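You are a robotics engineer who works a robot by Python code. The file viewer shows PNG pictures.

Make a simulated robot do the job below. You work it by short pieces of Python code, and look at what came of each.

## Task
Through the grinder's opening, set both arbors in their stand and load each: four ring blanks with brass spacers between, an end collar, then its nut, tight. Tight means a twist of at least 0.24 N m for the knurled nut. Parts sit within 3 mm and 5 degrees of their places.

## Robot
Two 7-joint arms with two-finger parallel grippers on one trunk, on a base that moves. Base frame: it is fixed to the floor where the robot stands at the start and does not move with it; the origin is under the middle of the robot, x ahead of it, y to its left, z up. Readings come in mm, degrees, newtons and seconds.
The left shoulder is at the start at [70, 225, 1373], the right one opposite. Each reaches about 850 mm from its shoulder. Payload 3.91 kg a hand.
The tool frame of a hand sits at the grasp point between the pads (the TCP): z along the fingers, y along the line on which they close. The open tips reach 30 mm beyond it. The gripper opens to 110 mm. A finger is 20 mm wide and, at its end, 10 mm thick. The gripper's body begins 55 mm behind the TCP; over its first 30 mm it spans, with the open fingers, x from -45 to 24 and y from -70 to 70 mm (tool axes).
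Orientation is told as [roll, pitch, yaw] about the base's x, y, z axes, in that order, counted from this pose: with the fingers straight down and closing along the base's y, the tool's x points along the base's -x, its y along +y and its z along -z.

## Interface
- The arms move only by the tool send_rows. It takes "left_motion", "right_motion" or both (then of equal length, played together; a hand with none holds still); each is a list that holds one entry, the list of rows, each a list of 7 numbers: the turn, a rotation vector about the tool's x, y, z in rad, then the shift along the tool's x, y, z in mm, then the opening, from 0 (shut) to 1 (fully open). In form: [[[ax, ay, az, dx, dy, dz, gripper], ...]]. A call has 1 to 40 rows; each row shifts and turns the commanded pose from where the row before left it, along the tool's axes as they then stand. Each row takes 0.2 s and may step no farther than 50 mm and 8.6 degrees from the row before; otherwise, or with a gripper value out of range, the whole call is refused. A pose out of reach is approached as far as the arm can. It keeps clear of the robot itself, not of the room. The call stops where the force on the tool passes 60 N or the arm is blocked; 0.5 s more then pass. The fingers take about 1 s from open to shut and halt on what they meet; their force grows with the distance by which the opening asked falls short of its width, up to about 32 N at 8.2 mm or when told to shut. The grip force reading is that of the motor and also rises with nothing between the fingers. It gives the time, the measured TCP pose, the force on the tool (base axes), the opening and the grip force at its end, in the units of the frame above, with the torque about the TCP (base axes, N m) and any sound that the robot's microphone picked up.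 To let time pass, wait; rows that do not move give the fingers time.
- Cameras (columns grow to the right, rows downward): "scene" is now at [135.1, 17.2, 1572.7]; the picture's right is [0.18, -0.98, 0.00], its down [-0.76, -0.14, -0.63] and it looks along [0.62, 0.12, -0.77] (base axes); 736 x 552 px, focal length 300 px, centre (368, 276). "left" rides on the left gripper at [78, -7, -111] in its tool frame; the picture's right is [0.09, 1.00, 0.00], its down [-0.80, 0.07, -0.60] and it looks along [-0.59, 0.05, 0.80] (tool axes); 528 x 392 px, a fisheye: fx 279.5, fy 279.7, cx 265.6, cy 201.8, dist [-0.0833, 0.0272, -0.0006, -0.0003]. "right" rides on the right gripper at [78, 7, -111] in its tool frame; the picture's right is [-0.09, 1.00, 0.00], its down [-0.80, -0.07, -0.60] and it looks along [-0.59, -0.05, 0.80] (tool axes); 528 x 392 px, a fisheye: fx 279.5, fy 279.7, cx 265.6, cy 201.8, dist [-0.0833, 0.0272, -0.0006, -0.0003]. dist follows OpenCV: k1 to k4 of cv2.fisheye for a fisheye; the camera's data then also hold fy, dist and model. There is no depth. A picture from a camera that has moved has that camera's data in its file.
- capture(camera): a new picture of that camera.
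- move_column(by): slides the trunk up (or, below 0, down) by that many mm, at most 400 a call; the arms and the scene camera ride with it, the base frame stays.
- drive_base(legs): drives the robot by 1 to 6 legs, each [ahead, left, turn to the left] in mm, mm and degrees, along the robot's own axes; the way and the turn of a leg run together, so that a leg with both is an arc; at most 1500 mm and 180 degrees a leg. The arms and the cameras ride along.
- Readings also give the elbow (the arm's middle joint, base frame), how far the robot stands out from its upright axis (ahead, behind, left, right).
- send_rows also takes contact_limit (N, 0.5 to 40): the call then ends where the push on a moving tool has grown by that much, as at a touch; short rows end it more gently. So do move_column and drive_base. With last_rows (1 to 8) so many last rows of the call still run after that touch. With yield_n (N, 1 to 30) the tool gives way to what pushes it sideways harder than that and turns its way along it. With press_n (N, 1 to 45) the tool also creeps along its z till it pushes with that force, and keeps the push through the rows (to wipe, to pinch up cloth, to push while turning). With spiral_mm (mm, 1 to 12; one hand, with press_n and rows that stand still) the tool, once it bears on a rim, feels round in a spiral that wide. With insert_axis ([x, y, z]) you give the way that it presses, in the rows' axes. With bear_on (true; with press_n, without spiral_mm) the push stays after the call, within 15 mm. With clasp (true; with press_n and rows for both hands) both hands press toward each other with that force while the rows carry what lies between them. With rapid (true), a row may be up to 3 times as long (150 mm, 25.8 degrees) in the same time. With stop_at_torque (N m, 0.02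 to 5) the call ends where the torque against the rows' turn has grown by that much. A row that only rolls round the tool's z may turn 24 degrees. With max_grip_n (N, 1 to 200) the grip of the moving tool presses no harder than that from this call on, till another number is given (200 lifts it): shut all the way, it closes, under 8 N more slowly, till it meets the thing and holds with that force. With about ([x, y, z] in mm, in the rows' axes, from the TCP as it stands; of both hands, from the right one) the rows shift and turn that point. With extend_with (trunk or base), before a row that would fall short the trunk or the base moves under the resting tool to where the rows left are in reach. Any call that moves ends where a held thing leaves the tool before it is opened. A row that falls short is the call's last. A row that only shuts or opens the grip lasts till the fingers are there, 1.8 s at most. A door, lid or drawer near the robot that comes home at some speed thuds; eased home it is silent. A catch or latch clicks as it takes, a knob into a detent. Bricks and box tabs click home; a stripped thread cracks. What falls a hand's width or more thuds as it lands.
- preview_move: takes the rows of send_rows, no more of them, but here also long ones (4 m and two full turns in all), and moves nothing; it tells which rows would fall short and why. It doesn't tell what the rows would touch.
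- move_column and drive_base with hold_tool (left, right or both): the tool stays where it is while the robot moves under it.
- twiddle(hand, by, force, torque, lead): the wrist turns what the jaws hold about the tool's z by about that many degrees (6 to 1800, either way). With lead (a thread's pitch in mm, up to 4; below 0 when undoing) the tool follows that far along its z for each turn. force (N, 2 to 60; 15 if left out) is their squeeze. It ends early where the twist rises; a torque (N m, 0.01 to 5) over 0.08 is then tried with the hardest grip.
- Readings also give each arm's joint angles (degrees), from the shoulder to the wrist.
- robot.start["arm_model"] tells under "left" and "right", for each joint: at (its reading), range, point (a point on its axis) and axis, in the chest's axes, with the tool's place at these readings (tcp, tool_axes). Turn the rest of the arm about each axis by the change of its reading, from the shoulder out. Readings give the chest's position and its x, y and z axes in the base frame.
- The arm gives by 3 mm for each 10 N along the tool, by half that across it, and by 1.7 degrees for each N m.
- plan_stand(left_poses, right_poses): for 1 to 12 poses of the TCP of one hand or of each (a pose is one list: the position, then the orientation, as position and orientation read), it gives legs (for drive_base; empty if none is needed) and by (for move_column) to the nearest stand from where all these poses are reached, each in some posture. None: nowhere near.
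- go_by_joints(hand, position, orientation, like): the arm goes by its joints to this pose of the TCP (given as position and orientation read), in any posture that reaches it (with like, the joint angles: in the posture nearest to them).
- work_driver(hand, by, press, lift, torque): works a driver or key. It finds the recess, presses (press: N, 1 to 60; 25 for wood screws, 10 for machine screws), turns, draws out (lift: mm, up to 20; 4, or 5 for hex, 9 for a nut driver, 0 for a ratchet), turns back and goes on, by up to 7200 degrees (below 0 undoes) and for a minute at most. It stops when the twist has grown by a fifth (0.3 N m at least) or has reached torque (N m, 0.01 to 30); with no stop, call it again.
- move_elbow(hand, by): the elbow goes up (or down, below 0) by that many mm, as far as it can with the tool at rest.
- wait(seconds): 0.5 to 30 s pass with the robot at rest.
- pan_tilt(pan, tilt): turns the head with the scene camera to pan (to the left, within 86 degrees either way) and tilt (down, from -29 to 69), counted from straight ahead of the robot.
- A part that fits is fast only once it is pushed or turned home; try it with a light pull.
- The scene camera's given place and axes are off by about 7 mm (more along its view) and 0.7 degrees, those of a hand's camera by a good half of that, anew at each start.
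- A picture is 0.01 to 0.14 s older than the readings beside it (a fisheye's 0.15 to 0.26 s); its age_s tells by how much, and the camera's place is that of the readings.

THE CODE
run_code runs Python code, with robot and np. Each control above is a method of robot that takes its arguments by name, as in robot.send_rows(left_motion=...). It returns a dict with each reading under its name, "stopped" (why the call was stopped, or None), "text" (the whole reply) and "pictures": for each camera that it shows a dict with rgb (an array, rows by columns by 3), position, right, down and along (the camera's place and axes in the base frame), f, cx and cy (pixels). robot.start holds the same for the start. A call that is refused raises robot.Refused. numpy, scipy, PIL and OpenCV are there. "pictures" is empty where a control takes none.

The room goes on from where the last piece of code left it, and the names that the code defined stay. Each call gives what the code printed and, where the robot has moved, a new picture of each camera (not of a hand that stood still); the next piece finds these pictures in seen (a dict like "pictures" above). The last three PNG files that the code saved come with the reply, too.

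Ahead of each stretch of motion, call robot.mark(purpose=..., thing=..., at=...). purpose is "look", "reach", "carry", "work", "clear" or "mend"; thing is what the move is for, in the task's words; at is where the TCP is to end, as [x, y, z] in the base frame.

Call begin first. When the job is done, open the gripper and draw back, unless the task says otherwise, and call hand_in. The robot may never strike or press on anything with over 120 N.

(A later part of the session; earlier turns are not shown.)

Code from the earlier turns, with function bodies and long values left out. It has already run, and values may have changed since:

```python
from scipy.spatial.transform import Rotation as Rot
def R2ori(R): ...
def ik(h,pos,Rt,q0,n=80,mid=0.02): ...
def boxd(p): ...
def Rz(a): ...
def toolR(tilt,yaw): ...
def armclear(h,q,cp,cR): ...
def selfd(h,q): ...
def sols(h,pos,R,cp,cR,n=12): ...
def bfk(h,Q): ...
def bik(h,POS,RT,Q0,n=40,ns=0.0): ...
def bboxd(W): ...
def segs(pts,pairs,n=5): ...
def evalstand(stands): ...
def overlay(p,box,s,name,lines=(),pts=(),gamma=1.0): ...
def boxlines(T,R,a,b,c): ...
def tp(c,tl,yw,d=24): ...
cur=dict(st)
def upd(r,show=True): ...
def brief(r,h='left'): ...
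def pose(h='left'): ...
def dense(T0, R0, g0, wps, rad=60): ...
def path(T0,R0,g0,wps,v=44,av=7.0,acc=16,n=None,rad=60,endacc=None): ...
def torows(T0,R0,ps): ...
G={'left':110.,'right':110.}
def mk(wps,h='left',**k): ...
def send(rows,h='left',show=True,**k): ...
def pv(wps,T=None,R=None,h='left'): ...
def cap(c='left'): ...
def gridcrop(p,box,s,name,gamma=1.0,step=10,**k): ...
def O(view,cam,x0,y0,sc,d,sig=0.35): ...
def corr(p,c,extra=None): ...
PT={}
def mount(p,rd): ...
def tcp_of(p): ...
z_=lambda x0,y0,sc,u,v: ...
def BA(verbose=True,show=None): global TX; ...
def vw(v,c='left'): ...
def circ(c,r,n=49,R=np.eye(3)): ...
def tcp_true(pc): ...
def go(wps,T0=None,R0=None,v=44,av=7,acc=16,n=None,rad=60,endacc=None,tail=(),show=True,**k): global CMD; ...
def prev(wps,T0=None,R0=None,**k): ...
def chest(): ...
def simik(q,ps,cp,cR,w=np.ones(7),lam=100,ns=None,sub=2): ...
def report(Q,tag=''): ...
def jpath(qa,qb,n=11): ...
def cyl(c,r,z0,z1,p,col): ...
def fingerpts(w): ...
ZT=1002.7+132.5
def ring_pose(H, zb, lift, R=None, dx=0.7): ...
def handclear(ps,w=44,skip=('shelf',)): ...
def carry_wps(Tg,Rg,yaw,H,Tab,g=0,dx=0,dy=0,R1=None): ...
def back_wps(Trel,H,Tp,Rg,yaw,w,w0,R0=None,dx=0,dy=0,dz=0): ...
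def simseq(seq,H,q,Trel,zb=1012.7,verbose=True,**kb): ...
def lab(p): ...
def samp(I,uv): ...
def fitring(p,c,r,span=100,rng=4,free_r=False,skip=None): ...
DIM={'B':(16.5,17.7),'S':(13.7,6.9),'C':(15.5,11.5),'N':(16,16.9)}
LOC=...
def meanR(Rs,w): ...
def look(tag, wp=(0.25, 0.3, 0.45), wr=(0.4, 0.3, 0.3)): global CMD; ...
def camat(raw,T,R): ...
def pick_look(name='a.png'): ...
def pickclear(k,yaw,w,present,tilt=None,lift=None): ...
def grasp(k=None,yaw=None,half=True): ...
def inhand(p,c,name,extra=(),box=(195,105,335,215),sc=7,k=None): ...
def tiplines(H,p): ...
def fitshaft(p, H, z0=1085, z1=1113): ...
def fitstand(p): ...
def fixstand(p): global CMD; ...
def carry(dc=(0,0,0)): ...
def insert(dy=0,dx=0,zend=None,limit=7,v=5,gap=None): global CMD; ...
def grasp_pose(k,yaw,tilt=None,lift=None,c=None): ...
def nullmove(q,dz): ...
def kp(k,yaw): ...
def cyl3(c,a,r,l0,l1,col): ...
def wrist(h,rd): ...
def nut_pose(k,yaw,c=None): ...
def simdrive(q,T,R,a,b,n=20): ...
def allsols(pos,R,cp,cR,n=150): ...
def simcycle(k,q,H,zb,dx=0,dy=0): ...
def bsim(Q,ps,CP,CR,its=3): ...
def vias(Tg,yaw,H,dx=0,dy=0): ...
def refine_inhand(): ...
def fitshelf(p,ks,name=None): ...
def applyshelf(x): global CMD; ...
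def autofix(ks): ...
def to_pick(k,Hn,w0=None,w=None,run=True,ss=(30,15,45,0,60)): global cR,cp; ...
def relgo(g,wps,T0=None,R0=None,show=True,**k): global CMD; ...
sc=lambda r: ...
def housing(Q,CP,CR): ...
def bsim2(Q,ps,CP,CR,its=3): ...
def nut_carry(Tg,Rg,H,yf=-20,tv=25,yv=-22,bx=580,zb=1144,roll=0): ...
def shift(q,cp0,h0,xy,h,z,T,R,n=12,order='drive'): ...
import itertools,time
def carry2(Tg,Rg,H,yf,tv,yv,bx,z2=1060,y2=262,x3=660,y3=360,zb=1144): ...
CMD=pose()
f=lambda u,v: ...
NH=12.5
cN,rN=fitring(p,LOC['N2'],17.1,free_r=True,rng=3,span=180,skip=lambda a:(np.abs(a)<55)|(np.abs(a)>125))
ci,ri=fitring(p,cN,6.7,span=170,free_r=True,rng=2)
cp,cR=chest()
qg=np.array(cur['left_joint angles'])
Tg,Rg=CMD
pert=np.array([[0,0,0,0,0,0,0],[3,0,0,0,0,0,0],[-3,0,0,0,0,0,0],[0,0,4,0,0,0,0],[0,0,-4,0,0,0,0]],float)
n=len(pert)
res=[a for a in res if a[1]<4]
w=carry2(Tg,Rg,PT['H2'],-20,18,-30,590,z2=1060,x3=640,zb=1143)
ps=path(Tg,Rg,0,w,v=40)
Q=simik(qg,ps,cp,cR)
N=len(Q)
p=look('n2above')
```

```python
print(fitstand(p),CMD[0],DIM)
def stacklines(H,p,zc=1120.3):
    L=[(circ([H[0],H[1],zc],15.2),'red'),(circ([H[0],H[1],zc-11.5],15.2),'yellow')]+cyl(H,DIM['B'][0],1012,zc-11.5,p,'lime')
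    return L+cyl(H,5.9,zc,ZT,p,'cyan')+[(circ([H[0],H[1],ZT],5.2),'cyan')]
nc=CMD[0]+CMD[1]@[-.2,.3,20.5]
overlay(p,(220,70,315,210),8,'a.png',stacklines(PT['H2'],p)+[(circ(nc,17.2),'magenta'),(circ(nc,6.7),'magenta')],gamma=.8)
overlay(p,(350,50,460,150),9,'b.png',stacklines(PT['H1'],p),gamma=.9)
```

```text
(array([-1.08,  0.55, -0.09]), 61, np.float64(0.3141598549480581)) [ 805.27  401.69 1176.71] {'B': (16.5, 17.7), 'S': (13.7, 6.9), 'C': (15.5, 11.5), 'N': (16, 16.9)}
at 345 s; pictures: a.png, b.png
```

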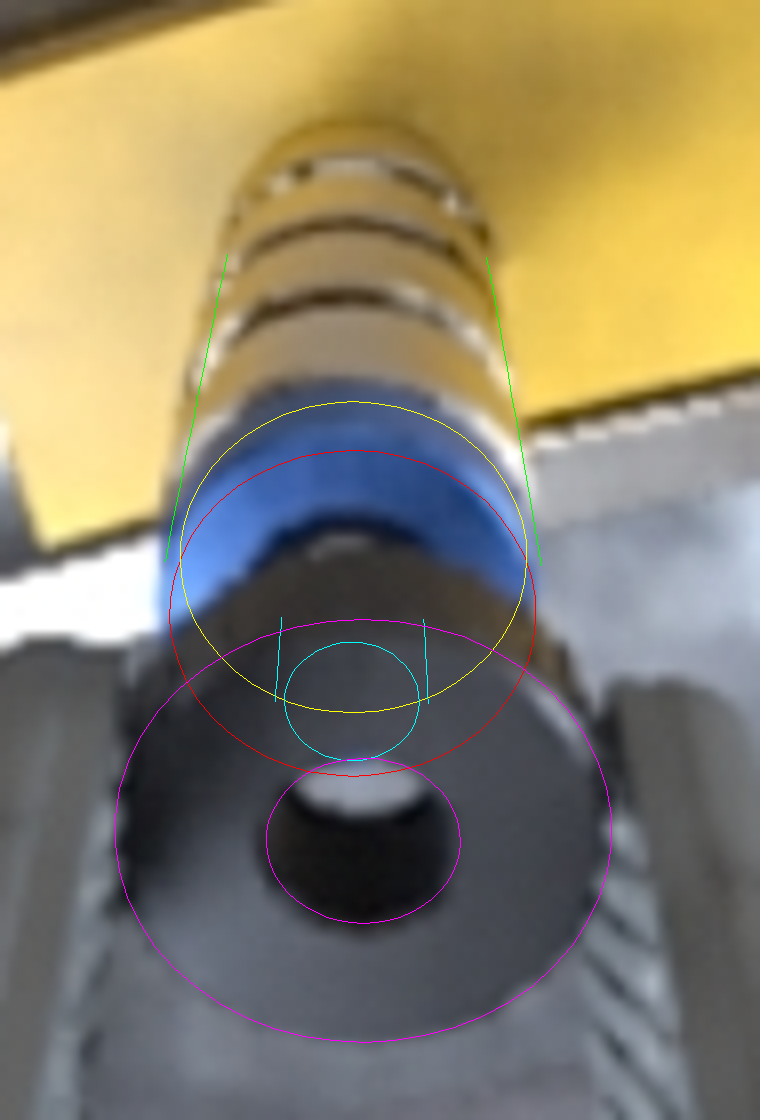

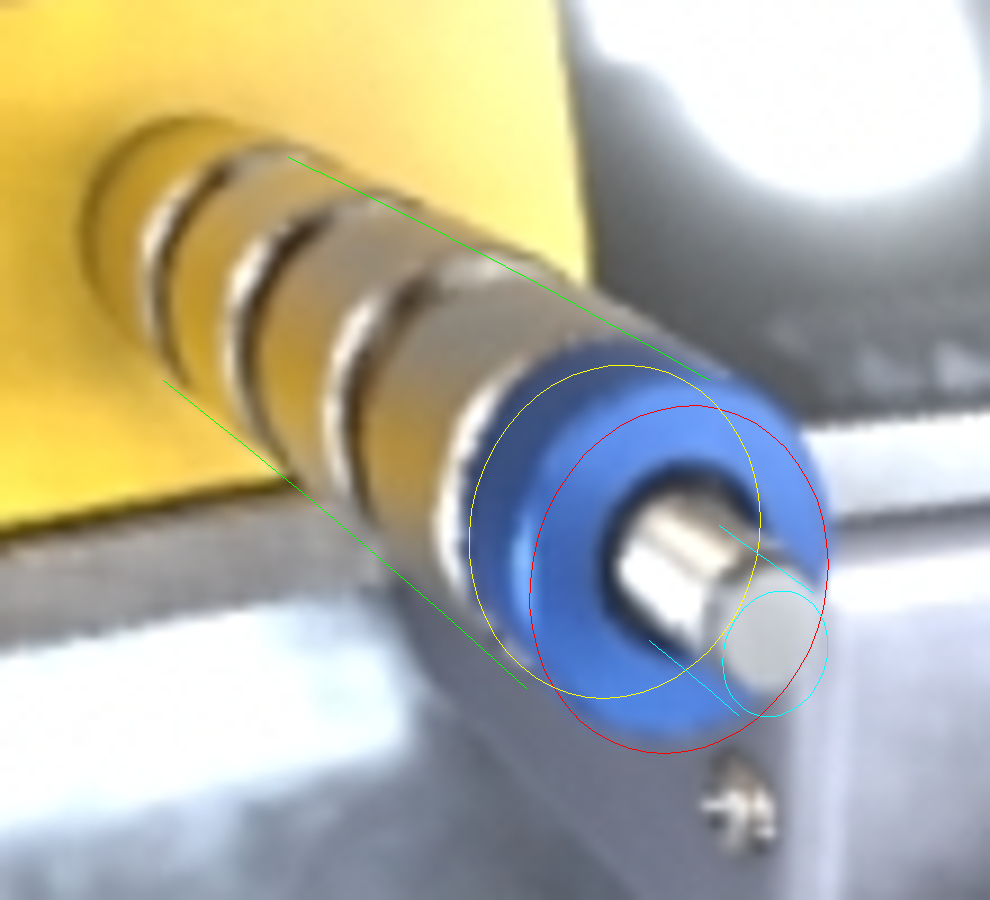

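```python
H1c,r1=fitring(p,[PT['H1'][0]-1.5,PT['H1'][1]+.5,1120.3],15.8,span=180,free_r=True,rng=2);print('H1 collar',H1c,r1)
H1h,r1h=fitring(p,H1c,8.3,span=180,free_r=True,rng=1.5,skip=lambda a:np.abs(a)>80);print('H1 hole',H1h,r1h)
H1t,r1t=fitring(p,np.r_[H1c[:2],1134.5],5.2,span=180,free_r=True,rng=2);print('H1 tip',H1t,r1t)
H2c,_=fitring(p,[PT['H2'][0]-1.5,PT['H2'][1]+.2,1120.3],r1,span=180,rng=2,skip=lambda a:np.abs(a)>85);print('H2 collar',H2c)
H2h,_=fitring(p,H2c,r1h,span=180,rng=2,skip=lambda a:np.abs(a)>125);print('H2 hole',H2h)
ci,ri=fitring(p,nc,6.7,span=180,free_r=True,rng=1.5);co,ro=fitring(p,nc,17.2,span=100,free_r=False,rng=1.5);print('nut',CMD[1].T@(ci-CMD[0]),ri,CMD[1].T@(co-CMD[0]))
overlay(p,(225,105,310,210),10,'a.png',[(circ(H2c,r1),'red'),(circ(H2c,r1h),'red'),(circ(H2c-[0,0,11.5],r1),'yellow'),(circ(co,17.2),'magenta'),(circ(ci,ri),'magenta'),(circ(co-[0,0,NH],17.2),'lime')],gamma=.8)
overlay(p,(385,75,455,145),12,'b.png',[(circ(H1c,r1),'red'),(circ(H1h,r1h),'red'),(circ(H1t,r1t),'cyan'),(circ(H1c-[0,0,11.5],r1),'yellow')],gamma=.9)
```

```text
H1 collar [ 802.1   520.28 1120.3 ] 16.025918941270632
H1 hole [ 802.18  520.73 1120.3 ] 8.381840531735188
H1 tip [ 801.62  519.44 1134.5 ] 5.623893269026723
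H2 collar [ 800.16  401.36 1120.3 ]
H2 hole [ 804.1   400.51 1120.3 ]
nut [-0.84 -0.08 20.5 ] 6.819022839507303 [-0.47  0.17 20.5 ]
at 345 s; pictures: a.png, b.png
```

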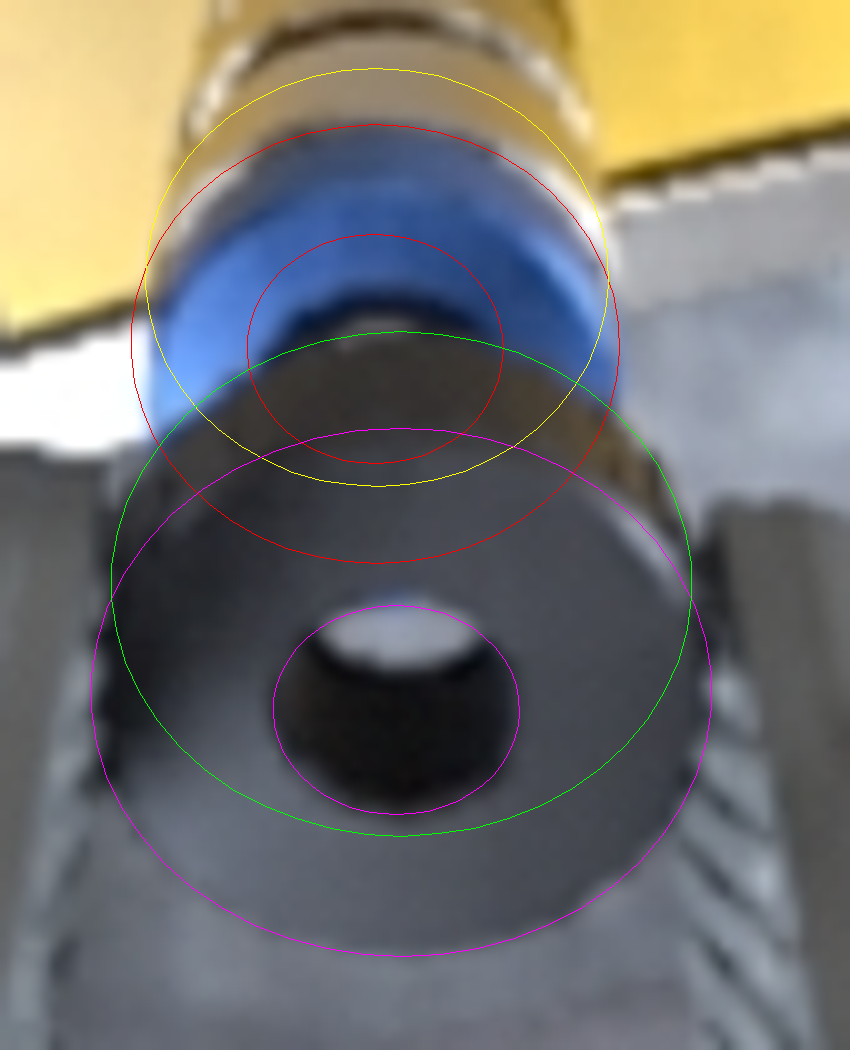

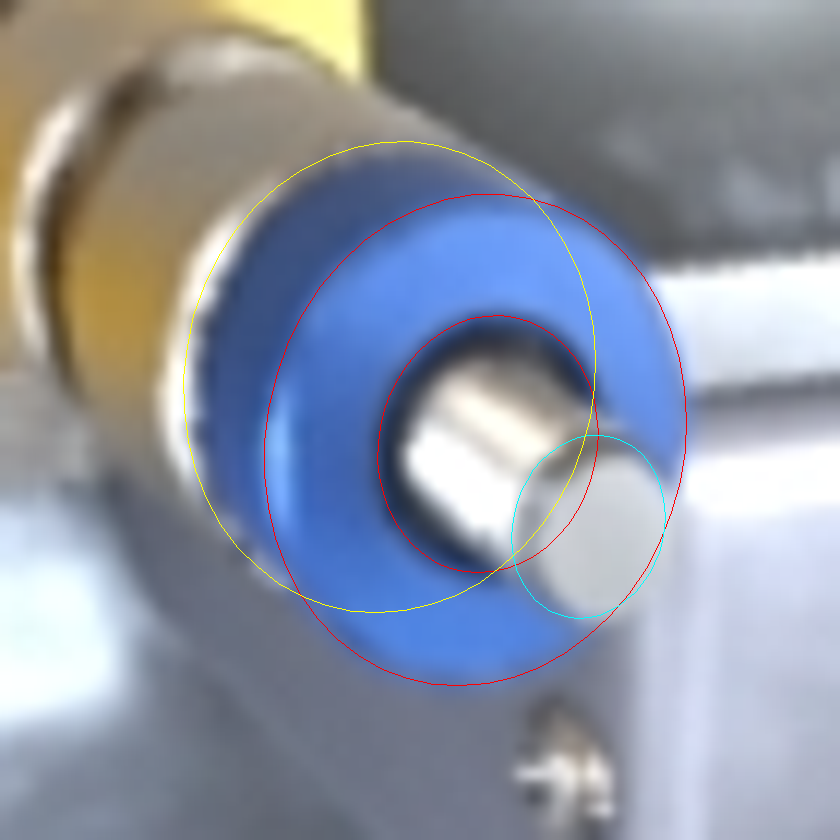

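```python
AX2=np.array([803.9,400.4]);NO=np.array([-.45,.2,0])
Rf=toolR(0,-20);Tt=np.r_[AX2,0]-Rf@NO
robot.mark(purpose='carry',thing='knurled nut onto the right arbor',at=[804,400,1166])
T0,R0=CMD
ps=[(np.r_[Tt[:2],1173.0],Rf,0)]+[(np.r_[Tt[:2],z],Rf,0) for z in(1170.5,1168.5,1167,1165.5,1164,1162.5,1161)]
r=send(torows(T0,R0,ps),contact_limit=4);print(r['text'][:300])
CMD=pose() if r['stopped'] else (ps[-1][0],Rf)
p=look('n2touch')
overlay(p,(220,90,315,210),8,'a.png',[(circ([*AX2,1120.3],16),'red'),(circ([*AX2,1109.3],16),'yellow'),(circ(CMD[0]+CMD[1]@(NO+[0,0,20.5]),17.2),'magenta')],gamma=.7)
```

```text
t 347.6 stop stopped in row 8 (left hand): the force on the tool changed by as much as was asked; the commanded pose now lies on the row's line, as far along as the tool got | pos [803.4, 400.6, 1161.7] ori [0.0, -0.2, -20.1] F [-0.3, -0.4, 0.1] M [0.11, -0.04, -0.01] w 32.8 gf 31.4
   q [-43.1, 125.4, -0.5, 72.5, -47.8, 37.4, 108.3] elbow [521.8, 393.6, 1550.0] chest [135.3, 63.1, 1437.2]
   >> left joints allow a turn about the tool's z of: [320.0, -80.0]
   >> stopped in row 8 (left hand): the force on the tool changed by as much as was asked; the commanded pose now lies on the row's line, as far along as the tool got
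clock: 347.6
left_position: [803.4, 400.6, 1161.7]
left_orientation: [0.0, -0.2, -20.1]
left_force: [-0.3, -0.4, 0.1]
left_ft_torque: [0.11, -0.04, -0.01]
left_width: 32.8
left_finger_force: 31.4
left_joint angles: [-43.1, 125.4, -0.5, 72.5, -47.8, 37.4, 108.3]
left_elbow: [521.8, 393.6, 1550.0]
rig
   look n2touch read-cmd [0. 0. 0.] pic-cmd [ 0.55  0.58 -0.69]
at 348 s; pictures: scene, left, a.png
```

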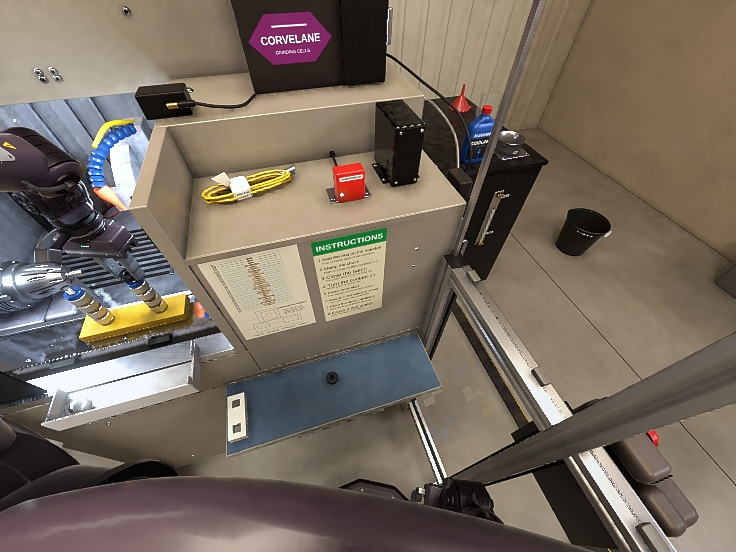

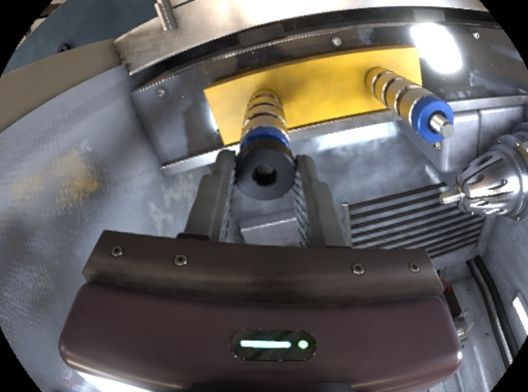

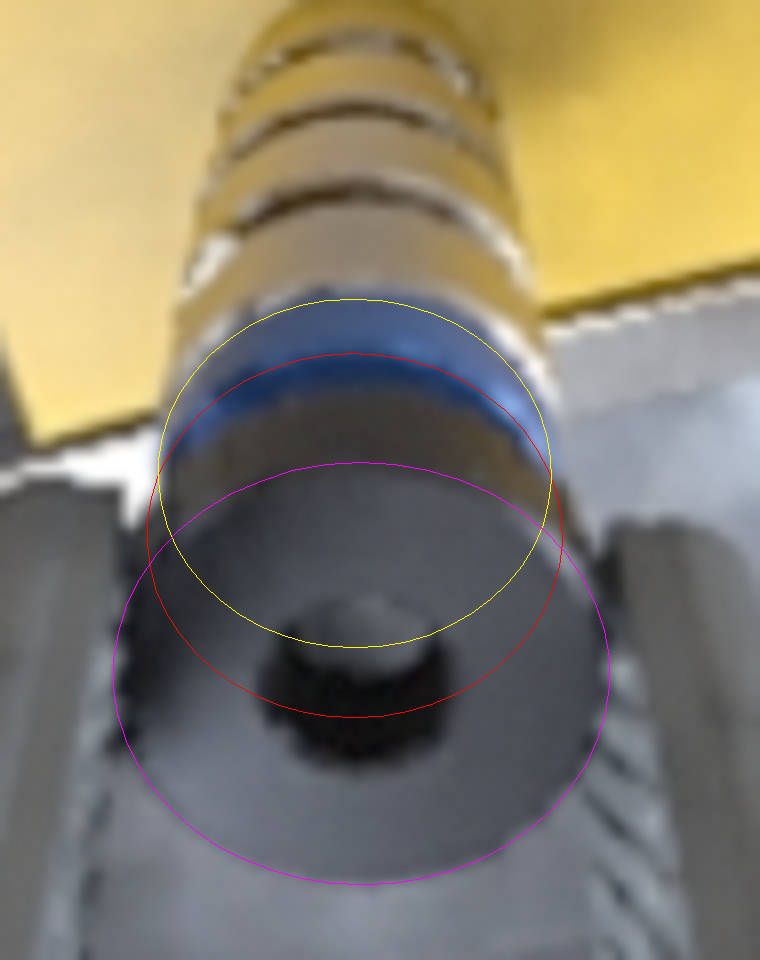

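```python
robot.mark(purpose='work',thing='knurled nut on the right arbor',at=[804,400,1153])
r=robot.twiddle(hand='left',by=720,force=15,torque=0.45,lead=1.75);upd(r,True);print(r['text'])
CMD=pose();G['left']=cur['left_width']
p=look('n2tw1')
overlay(p,(205,90,330,215),8,'a.png',[(circ([*AX2,1120.3],16),'red'),(circ([*AX2,1109.3],16),'yellow'),(circ(CMD[0]+CMD[1]@(NO+[0,0,20.5]),17.2),'magenta')],gamma=.7)
```

```text
t 414.9 stop None | pos [803.3, 400.6, 1155.1] ori [-0.8, 0.9, 24.6] F [-0.4, 0.1, -0.4] M [0.0, 0.0, -0.01] w 51.1 gf 0.1
   q [-51.1, 147.2, -35.3, 76.3, 15.6, 45.6, -163.6] elbow [550.9, 296.4, 1579.4] chest [135.3, 63.6, 1439.5]
   >> fingers rolled: 699.0
   >> strokes: 10
clock: 414.9
left_position: [803.3, 400.6, 1155.1]
left_orientation: [-0.8, 0.9, 24.6]
left_force: [-0.4, 0.1, -0.4]
left_mean force: [-0.37, -0.09, 0.12]
left_ft_torque: [0.0, 0.0, -0.01]
left_width: 51.1
left_finger_force: 0.1
left_joint angles: [-51.1, 147.2, -35.3, 76.3, 15.6, 45.6, -163.6]
left_elbow: [550.9, 296.4, 1579.4]
right_position: [238.5, -157.7, 745.2]
right_orientation: [5.0, 0.3, -30.1]
right_force: [0.3, -0.5, 0.1]
right_mean force: [-0.13, 0.05, -0.06]
right_ft_torque: [-0.02, 0.04, 0.01]
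right_width: 110.2
right_finger_force: 0.1
right_joint angles: [-31.9, -1.0, -7.9, 82.9, -0.1, -50.6, 9.9]
right_elbow: [-28.7, -100.5, 1175.0]
trunk travel left (down, up): [-934.0, 6.0]
robot x, y, heading: [133.2, 61.8, -26.6]
stands out: [509.0, 265.0, 661.0, 278.0]
chest position: [135.3, 63.6, 1439.5]
chest axes: [[0.8945, -0.4471, -0.0024], [0.4471, 0.8945, -0.0018], [0.0029, 0.0005, 1.0]]
head pan, tilt: [10.6, 50.6]
fingers rolled: 699.0
strokes: 10
   look n2tw1 read-cmd [0. 0. 0.] pic-cmd [0.3  0.82 0.08]
at 415 s; pictures: scene, left, a.png
```

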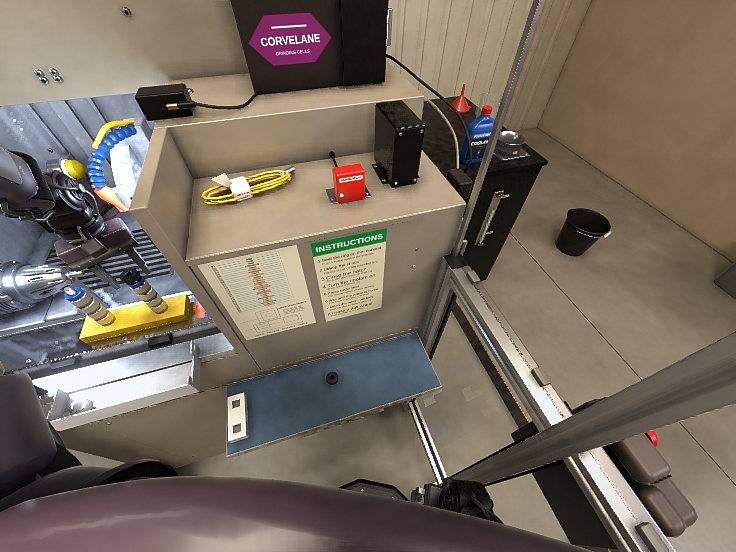

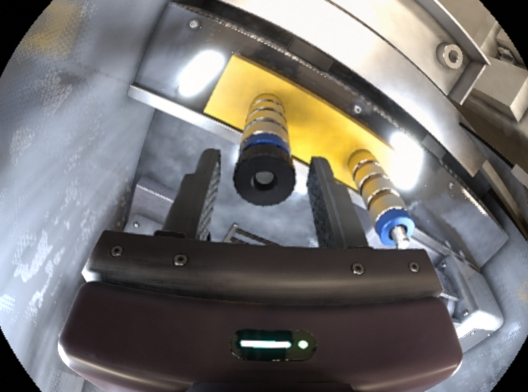

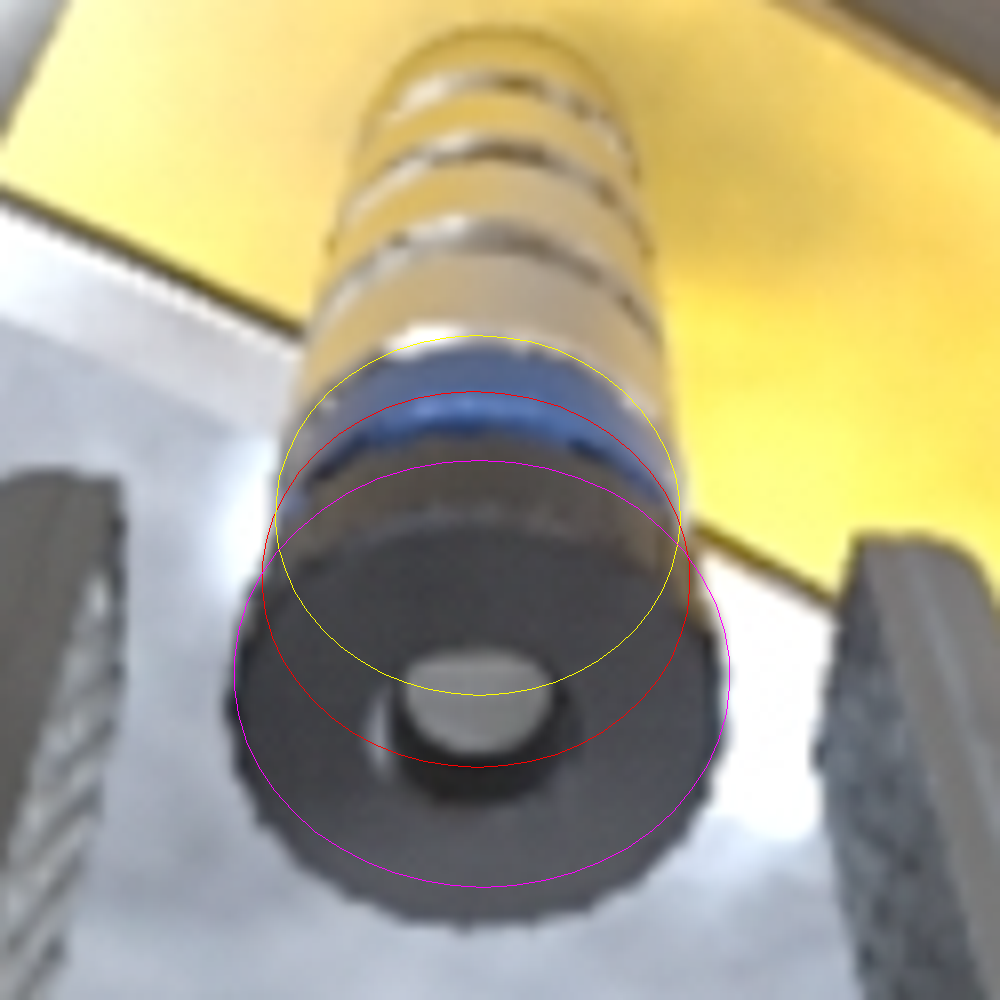

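```python
cp,cR=chest()
qa=np.array([-43.1,125.4,-0.5,72.5,-47.8,37.4,108.3]);Ta=np.array([803.4,400.6,1160.])
ps=[(Ta,toolR(0,y),0) for y in np.linspace(-20,-335,22)];Q=simik(qa,ps,cp,cR);print(Q[::3].round())
ps=[(Ta,toolR(0,y),0) for y in np.linspace(-20,45,6)];Q=simik(qa,ps,cp,cR);print(Q.round())
d,n_,e=fitstand(p);print('stand',d,n_,e)
p2=camat(p,CMD[0]-d,CMD[1])
for zt in(1134,1136,1138,1140):
    co,ro=fitring(p2,[804.5,400.5,zt],17.2,span=100,free_r=True,rng=4);print(zt,co,ro)
H1c,r1=fitring(p2,[803,520.5,1120.3],16,span=180,free_r=False,rng=3);print('H1 collar',H1c)
H2b,_=fitring(p2,[804.5,400.5,1109.3],16,span=180,rng=2,skip=lambda a:np.abs(a)>95);print('H2 collar bottom',H2b)
```

```text
[[ -45.  126.    0.   71.  -47.   38.  109.]
 [ -44.  131.  -10.   74.  -34.   42.   73.]
 [ -45.  137.  -19.   76.  -19.   45.   39.]
 [ -47.  143.  -27.   77.   -2.   46.    5.]
 [ -51.  147.  -35.   76.   14.   46.  -29.]
 [ -54.  147.  -39.   76.   23.   44.  -67.]
 [ -56.  147.  -41.   75.   29.   43. -108.]
 [ -57.  147.  -43.   75.   31.   43. -151.]]
[[-45. 126.   0.  71. -47.  38. 109.]
 [-46. 124.   3.  70. -50.  37. 119.]
 [-47. 123.   7.  70. -53.  35. 130.]
 [-48. 121.  10.  69. -56.  34. 141.]
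 [-49. 120.  13.  68. -59.  32. 152.]
 [-50. 119.  16.  67. -61.  31. 164.]]
stand [-1.17  0.38 -0.37] 41 0.5062091412983564
1134 [ 808.64  402.3  1134.  ] 17.59605315320671
1136 [ 807.53  401.72 1136.  ] 17.334351832502193
1138 [ 806.44  401.12 1138.  ] 17.072747930216117
1140 [ 805.32  400.54 1140.  ] 16.807413812549427
H1 collar [ 803.82  519.18 1120.3 ]
H2 collar bottom [ 805.65  399.96 1109.3 ]
at 415 s; pictures: none, as the robot has not moved
```

```python
qb=np.array(cur['left_joint angles']);Ta=np.array([804,400.5,1158.])
def yawsim(q,y0,y1,T=Ta,step=20):
    ps=[(T,toolR(0,y),0) for y in np.linspace(y0,y1,int(abs(y1-y0)/step)+2)];return simik(q,ps,cp,cR)
for ys in(20,0):
    Q=yawsim(qb,-335,ys);print(ys);print(Q[::3].round(),Q[-1].round());N=len(Q);print('cl',housing(Q,np.tile(cp,(N,1)),np.tile(cR,(N,1,1))).min().round());report(Q)
    q=Q[-1]
    for i in range(3):
        Q=yawsim(q,ys,ys-300);Q2=yawsim(Q[-1],ys-300,ys);print('  fwd',Q[-1].round(),'back',Q2[-1].round());q=Q2[-1]
```

```text
20
[[ -52.  147.  -35.   76.   14.   45. -163.]
 [ -47.  141.  -24.   76.   -8.   46. -120.]
 [ -45.  133.  -12.   74.  -29.   43.  -75.]
 [ -46.  126.    1.   71.  -47.   38.  -29.]
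 [ -50.  119.   15.   67.  -60.   31.   21.]
 [ -56.  115.   28.   64.  -68.   25.   74.]
 [ -61.  113.   39.   62.  -73.   21.  130.]] [-61. 113.  39.  62. -73.  21. 130.]
cl 68.0
 end [-61. 113.  39.  62. -73.  21. 130.] min margin 0 j2 max j2 147 clear 122 elbow [ 522.  423. 1488.]
  fwd [ -46.  139.  -22.   76.  -13.   45. -127.] back [-63. 112.  41.  62. -74.  20. 129.]
  fwd [ -45.  137.  -18.   76.  -19.   45. -131.] back [-64. 112.  44.  61. -75.  18. 128.]
  fwd [ -45.  135.  -15.   75.  -25.   44. -136.] back [-65. 111.  47.  61. -76.  17. 128.]
0
[[ -52.  147.  -35.   76.   14.   45. -163.]
 [ -47.  141.  -24.   76.   -8.   46. -120.]
 [ -45.  133.  -12.   74.  -29.   43.  -76.]
 [ -46.  126.    1.   71.  -47.   38.  -29.]
 [ -50.  119.   15.   67.  -60.   31.   21.]
 [ -56.  115.   28.   64.  -68.   25.   74.]] [-59. 114.  35.  63. -72.  22. 111.]
cl 68.0
 end [-59. 114.  35.  63. -72.  22. 111.] min margin 0 j2 max j2 147 clear 122 elbow [ 522.  422. 1492.]
  fwd [ -47.  142.  -26.   76.   -5.   46. -142.] back [-61. 113.  38.  62. -73.  21. 110.]
  fwd [ -46.  140.  -23.   76.  -11.   46. -146.] back [-62. 112.  41.  62. -74.  20. 109.]
  fwd [ -46.  138.  -19.   76.  -17.   45. -150.] back [-63. 112.  43.  62. -75.  19. 109.]
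at 415 s; pictures: none, as the robot has not moved
```

```python
def rolls(total,dz=0,g=0,mx=23.5,g0=None,ramp=(.45,.8)):
    # smooth roll about the tool's z by total degrees, with dz along z
    n=len(ramp);a=abs(total)
    for m in range(0,40):
        wgt=np.r_[ramp,np.ones(m),ramp[::-1]]
        if a/wgt.sum()<=mx: break
    wgt=wgt/wgt.sum();gs=np.full(len(wgt),g,float) if g0 is None else g0+(g-g0)*np.cumsum(wgt)
    return [[0,0,float(np.radians(total)*x),0,0,float(dz*x),float(gg/110)] for x,gg in zip(wgt,gs)]
def apply(rows,T,R):
    for a in rows: T=T+R@np.array(a[3:6]);R=R@Rot.from_rotvec(a[:3]).as_matrix()
    return T,R
robot.mark(purpose='work',thing='knurled nut on the right arbor',at=[804,400,1158])
rows=rolls(-325.4,dz=-2.5,g=43)
try:
    r=send(rows)
except robot.Refused as e:
    print('refused',e)
else:
    CMD=apply(rows,*CMD);print(CMD[0],R2ori(CMD[1]))
    raw=cap();print(tcp_of(raw)[0],R2ori(tcp_of(raw)[1]))
```

```text
t 418.6 stop None | pos [803.4, 401.5, 1157.5] ori [-1.1, 0.4, -10.1] F [-0.3, -0.4, 0.5] M [0.03, 0.0, -0.01] w 43.1 gf 0.0
   q [-52.9, 115.7, 23.8, 65.2, -66.6, 27.9, 104.0] elbow [522.0, 416.0, 1508.6] chest [135.2, 63.7, 1441.5]
   >> left joints allow a turn about the tool's z of: [330.0, -70.0]
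[ 803.45  401.02 1157.63] [ -1.15   0.25 -10.  ]
[ 803.21  401.91 1158.33] [ -0.97   0.43 -10.04]
at 419 s; pictures: scene, left
```

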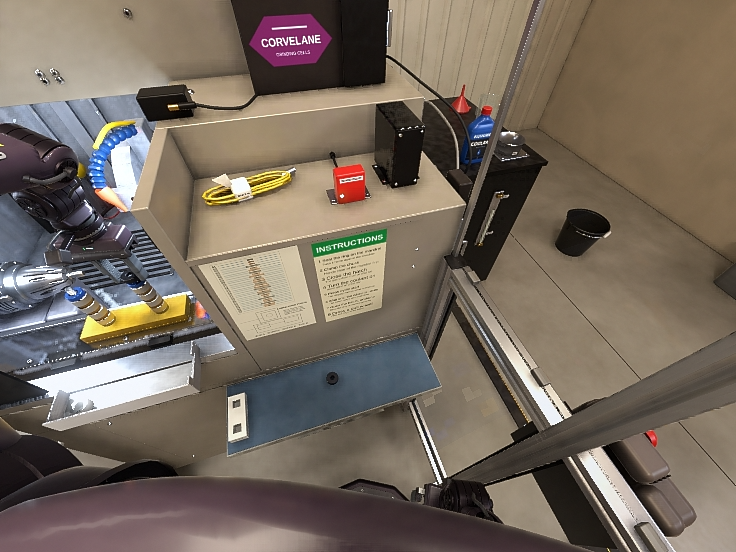

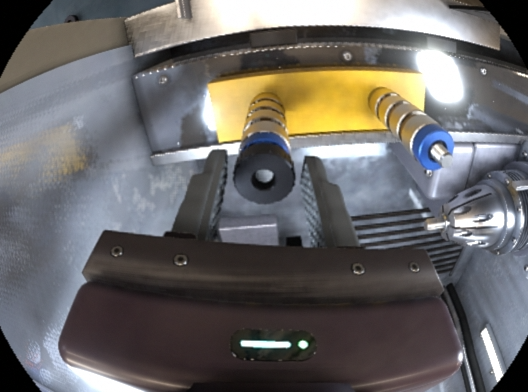

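```python
p=look('n2s1')
d,n_,e=fitstand(p);print('stand',d,n_,e)
H2b,_=fitring(p,[804,400.5,1109.3],16,span=180,rng=2,skip=lambda a:np.abs(a)>95);print('H2 collar bottom',H2b)
H1c,r1=fitring(p,[802.5,520.5,1120.3],16,span=180,free_r=False,rng=3);print('H1 collar',H1c)
for zt in(1136,1138,1140):
    co,ro=fitring(p,[804.5,400.5,zt],17.2,span=100,free_r=True,rng=3);print(zt,co,ro)
co,ro=fitring(p,[804.5,400.5,1138],17.2,span=100,rng=3)
overlay(p,(220,110,315,215),9,'a.png',[(circ(H2b,16),'yellow'),(circ(H2b+[0,0,11],16),'red'),(circ(co,17.2),'magenta'),(circ(co-[0,0,NH],17.2),'lime'),(circ(np.r_[H2b[:2],1134.5],5.3),'cyan')],gamma=.7)
sp=robot.capture(camera='scene')['pictures']['scene']
overlay(sp,(110,255,190,320),12,'b.png',[],gamma=.8)
```

```text
look n2s1 read-cmd [-0.05  0.48 -0.13] pic-cmd [-0.24  0.89  0.69]
stand [-0.88 -0.49 -0.66] 46 0.45397647964900645
H2 collar bottom [ 804.69  399.91 1109.3 ]
H1 collar [ 800.04  519.21 1120.3 ]
1136 [ 806.52  400.35 1136.  ] 17.6905446415291
1138 [ 805.32  400.52 1138.  ] 17.39834729750398
1140 [ 804.06  400.66 1140.  ] 17.151727972030795
at 419 s; pictures: a.png, b.png
```

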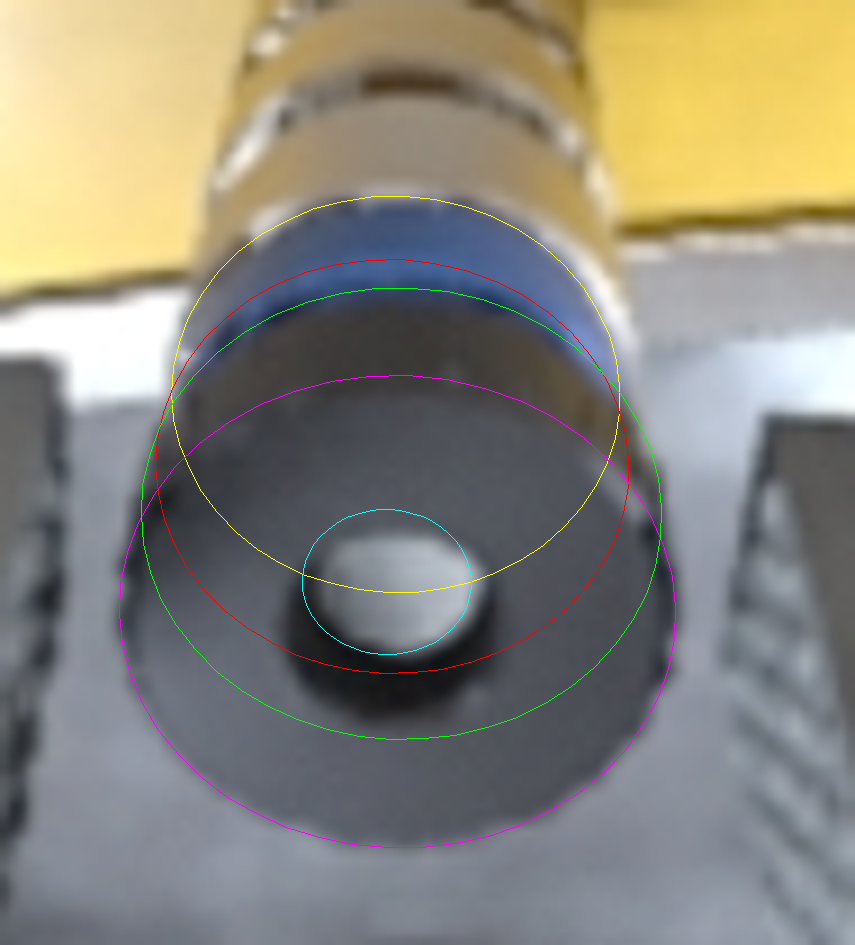

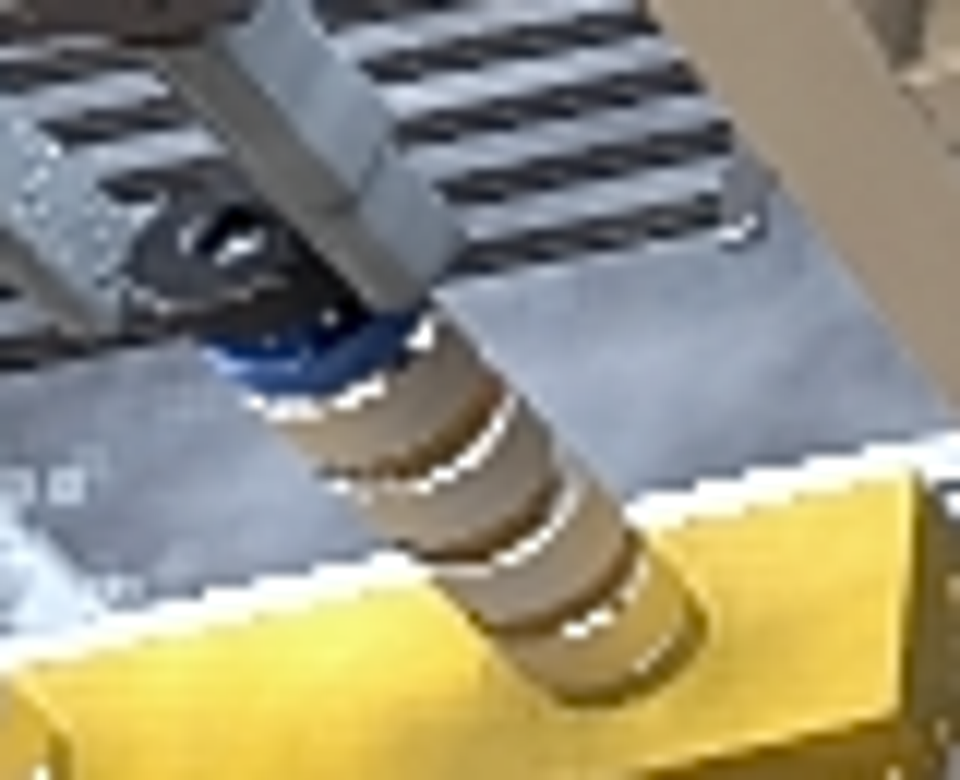

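```python
T0,R0=CMD;T1=np.array([804.5,400.3,1158.6]);R1=toolR(0,-10)
rows=torows(T0,R0,[(T1,R1,40),(T1,R1,0)])+rolls(280,dz=1.36,g=0)
robot.mark(purpose='work',thing='knurled nut on the right arbor',at=[804,400,1157])
r=send(rows,max_grip_n=14,stop_at_torque=0.15)
CMD=apply(rows,T0,R0) if not r['stopped'] else pose();print(CMD[0],R2ori(CMD[1]))
```

```text
t 422.7 stop None | pos [806.1, 399.6, 1157.1] ori [0.4, 0.0, 69.6] F [-1.0, 0.0, -0.1] M [0.04, 0.0, 0.05] w 33.3 gf 11.3
   q [-44.9, 138.9, -21.2, 76.7, -14.9, 45.2, -139.0] elbow [536.1, 338.1, 1582.9] chest [134.7, 63.8, 1438.9]
   >> left joints allow a turn about the tool's z of: [50.0, -350.0]
[ 804.5   400.3  1157.24] [ 0.  0. 70.]
at 423 s; pictures: scene, left
```

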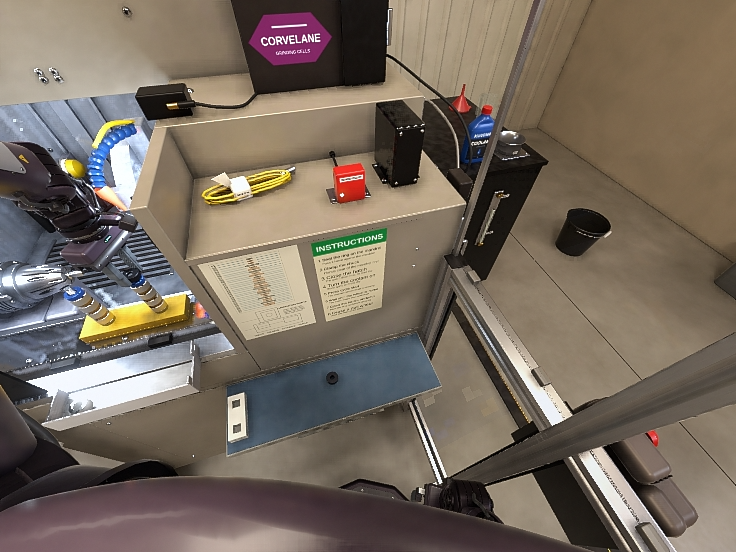

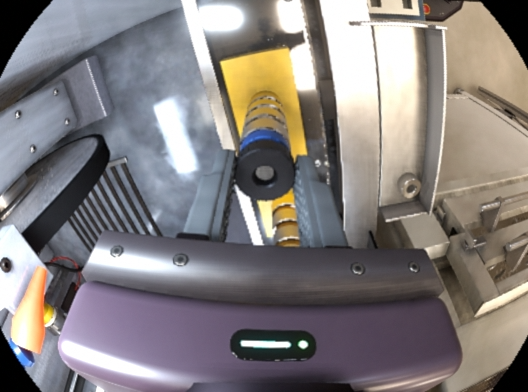

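```python
def stroke(back=280,fwd=280,tq=0.15,grip=14,dzb=0,mx=23.5):
    global CMD
    rows=[[0,0,0,0,0,0,42/110]]+rolls(-back,dz=dzb,g=42)+[[0,0,0,0,0,0,0]]+rolls(fwd,dz=1.75*fwd/360,g=0,mx=mx)
    T0,R0=CMD;r=send(rows,max_grip_n=grip,stop_at_torque=tq)
    CMD=apply(rows,T0,R0) if not r['stopped'] else pose();print('   cmd',CMD[0],R2ori(CMD[1]));return r
robot.mark(purpose='work',thing='knurled nut on the right arbor',at=[804,400,1154])
for i in range(2):
    r=stroke()
    if r['stopped']: break
raw=cap();p=camat(raw,*CMD)
overlay(p,(220,110,315,215),9,'a.png',[],gamma=.7)
```

```text
t 430.9 stop None | pos [804.6, 400.6, 1156.2] ori [0.2, -0.1, 69.8] F [0.2, 0.5, -0.3] M [0.04, 0.07, -0.02] w 33.2 gf 11.6
   q [-45.0, 138.1, -20.1, 76.5, -16.6, 44.7, -140.0] elbow [537.6, 339.9, 1579.8] chest [135.9, 62.8, 1440.1]
   >> left joints allow a turn about the tool's z of: [50.0, -350.0]
   cmd [ 804.5   400.3  1155.88] [ 0.  0. 70.]
t 438.2 stop stopped in row 26 (left hand): the torque grew by the amount asked; the commanded pose is now the measured one | pos [805.3, 399.3, 1155.8] ori [0.1, 0.0, 172.3] F [-0.1, 0.5, 0.8] M [-0.01, -0.01, -0.03] w 33.2 gf 11.8
   q [-44.3, 133.6, -13.5, 75.0, -27.7, 43.1, -45.3] elbow [530.6, 359.2, 1574.6] chest [135.5, 63.1, 1440.5]
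   >> left joints allow a turn about the tool's z of: [150.0, -250.0]
   >> stopped in row 26 (left hand): the torque grew by the amount asked; the commanded pose is now the measured one
   cmd [ 805.3  399.3 1155.8] [  0.1   0.  172.3]
at 438 s; pictures: scene, left, a.png
```

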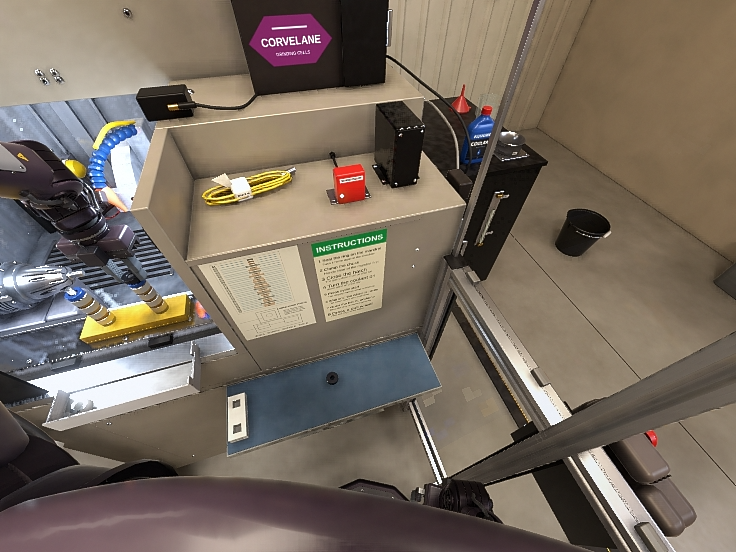

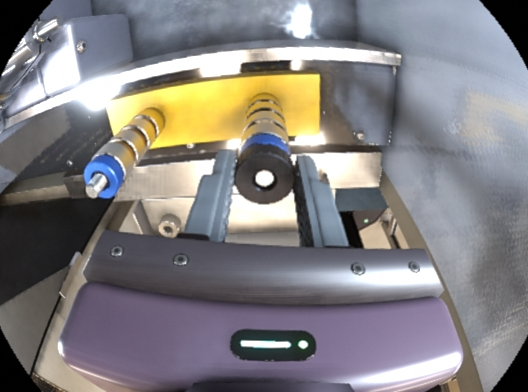

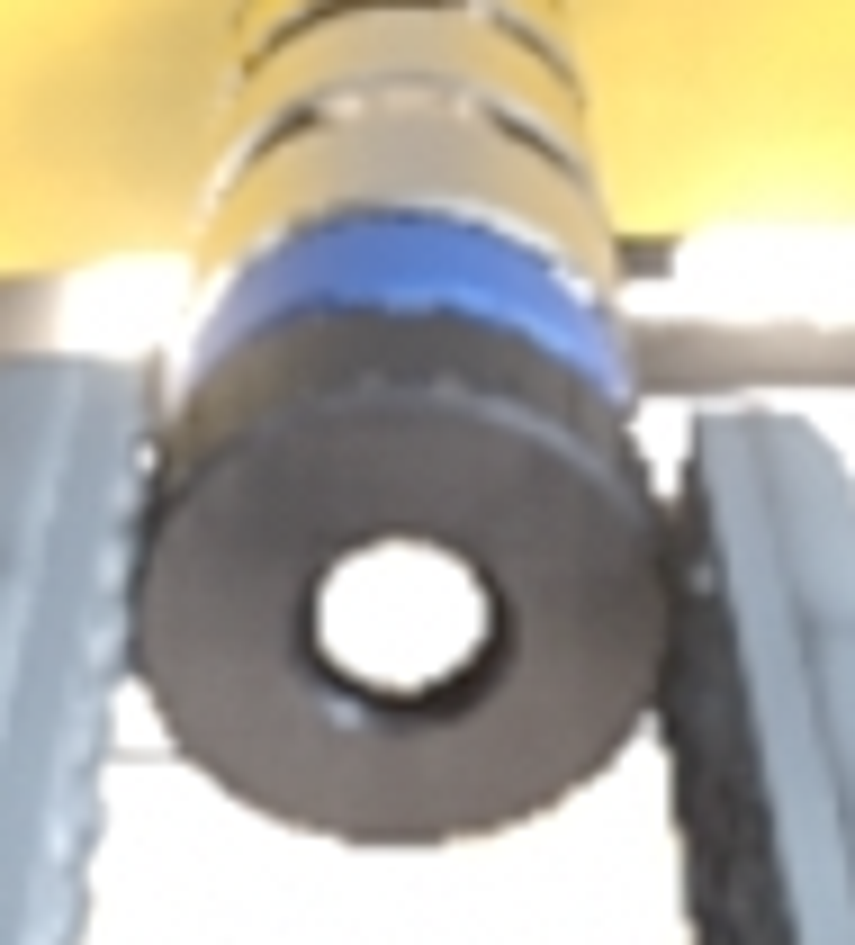

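```python
sp=robot.capture(camera='scene')['pictures']['scene']
overlay(sp,(110,255,190,320),12,'b.png',[],gamma=.8)
H2b,_=fitring(p,[805,400,1109.3],16,span=180,rng=2,skip=lambda a:np.abs(a)>95);print('H2 collar bottom',H2b)
for zt in(1133,1135,1137):
    co,ro=fitring(p,[805,400,zt],17.2,span=70,free_r=False,rng=3);print(zt,co,ro)
print(fitstand(p))
```

```text
H2 collar bottom [ 803.24  399.12 1109.3 ]
1133 [ 800.53  399.76 1133.  ] 17.2
1135 [ 802.14  399.63 1135.  ] 17.2
1137 [ 803.71  399.38 1137.  ] 17.2
(array([-1.77, -1.13,  0.7 ]), 42, np.float64(0.26740481140579025))
at 438 s; pictures: b.png
```

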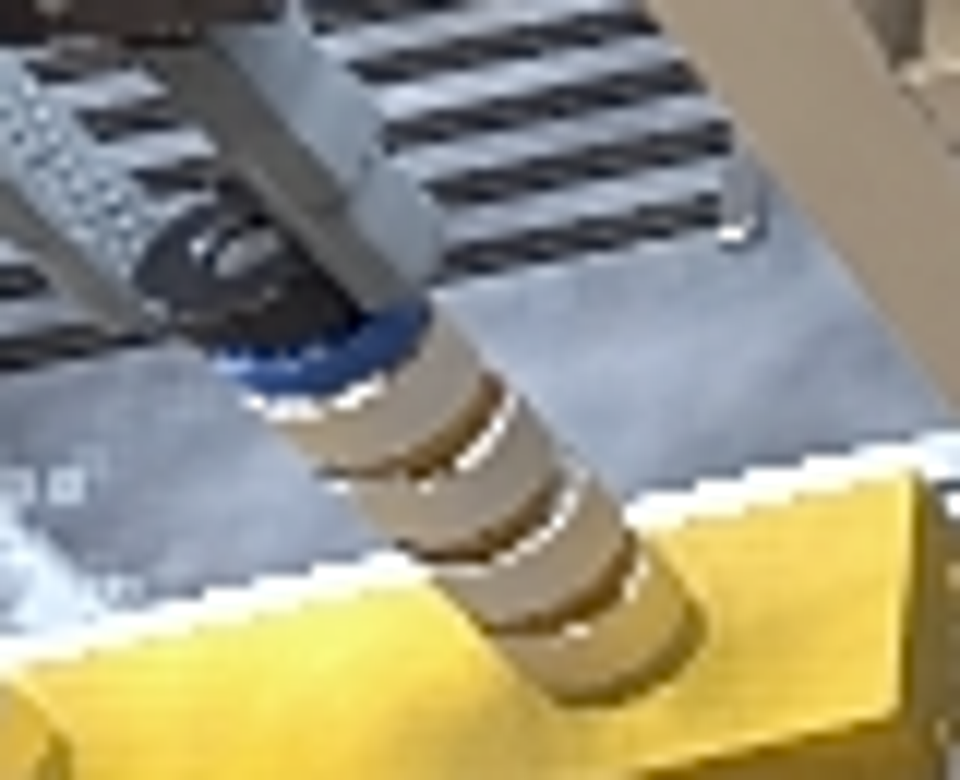

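```python
robot.mark(purpose='work',thing='knurled nut on the right arbor',at=[805,400,1154])
T0,R0=CMD
rows=rolls(100,dz=1.75*100/360+.3,g=0,mx=10)
r=send(rows,max_grip_n=16,stop_at_torque=0.22)
CMD=apply(rows,T0,R0) if not r['stopped'] else pose();print('   cmd',CMD[0],R2ori(CMD[1]))
```

```text
t 439.2 stop stopped in row 4 (left hand): the torque grew by the amount asked; the commanded pose is now the measured one | pos [804.9, 399.2, 1155.7] ori [0.1, -0.1, 162.9] F [-0.2, -0.4, 1.1] M [0.0, 0.0, -0.07] w 32.9 gf 15.3
   q [-44.5, 134.9, -15.5, 75.4, -24.4, 43.8, -52.6] elbow [534.1, 356.0, 1575.3] chest [135.5, 62.6, 1440.5]
   >> left joints allow a turn about the tool's z of: [140.0, -260.0]
   >> stopped in row 4 (left hand): the torque grew by the amount asked; the commanded pose is now the measured one
   cmd [ 804.9  399.2 1155.7] [  0.1  -0.1 162.9]
at 439 s; pictures: scene, left
```

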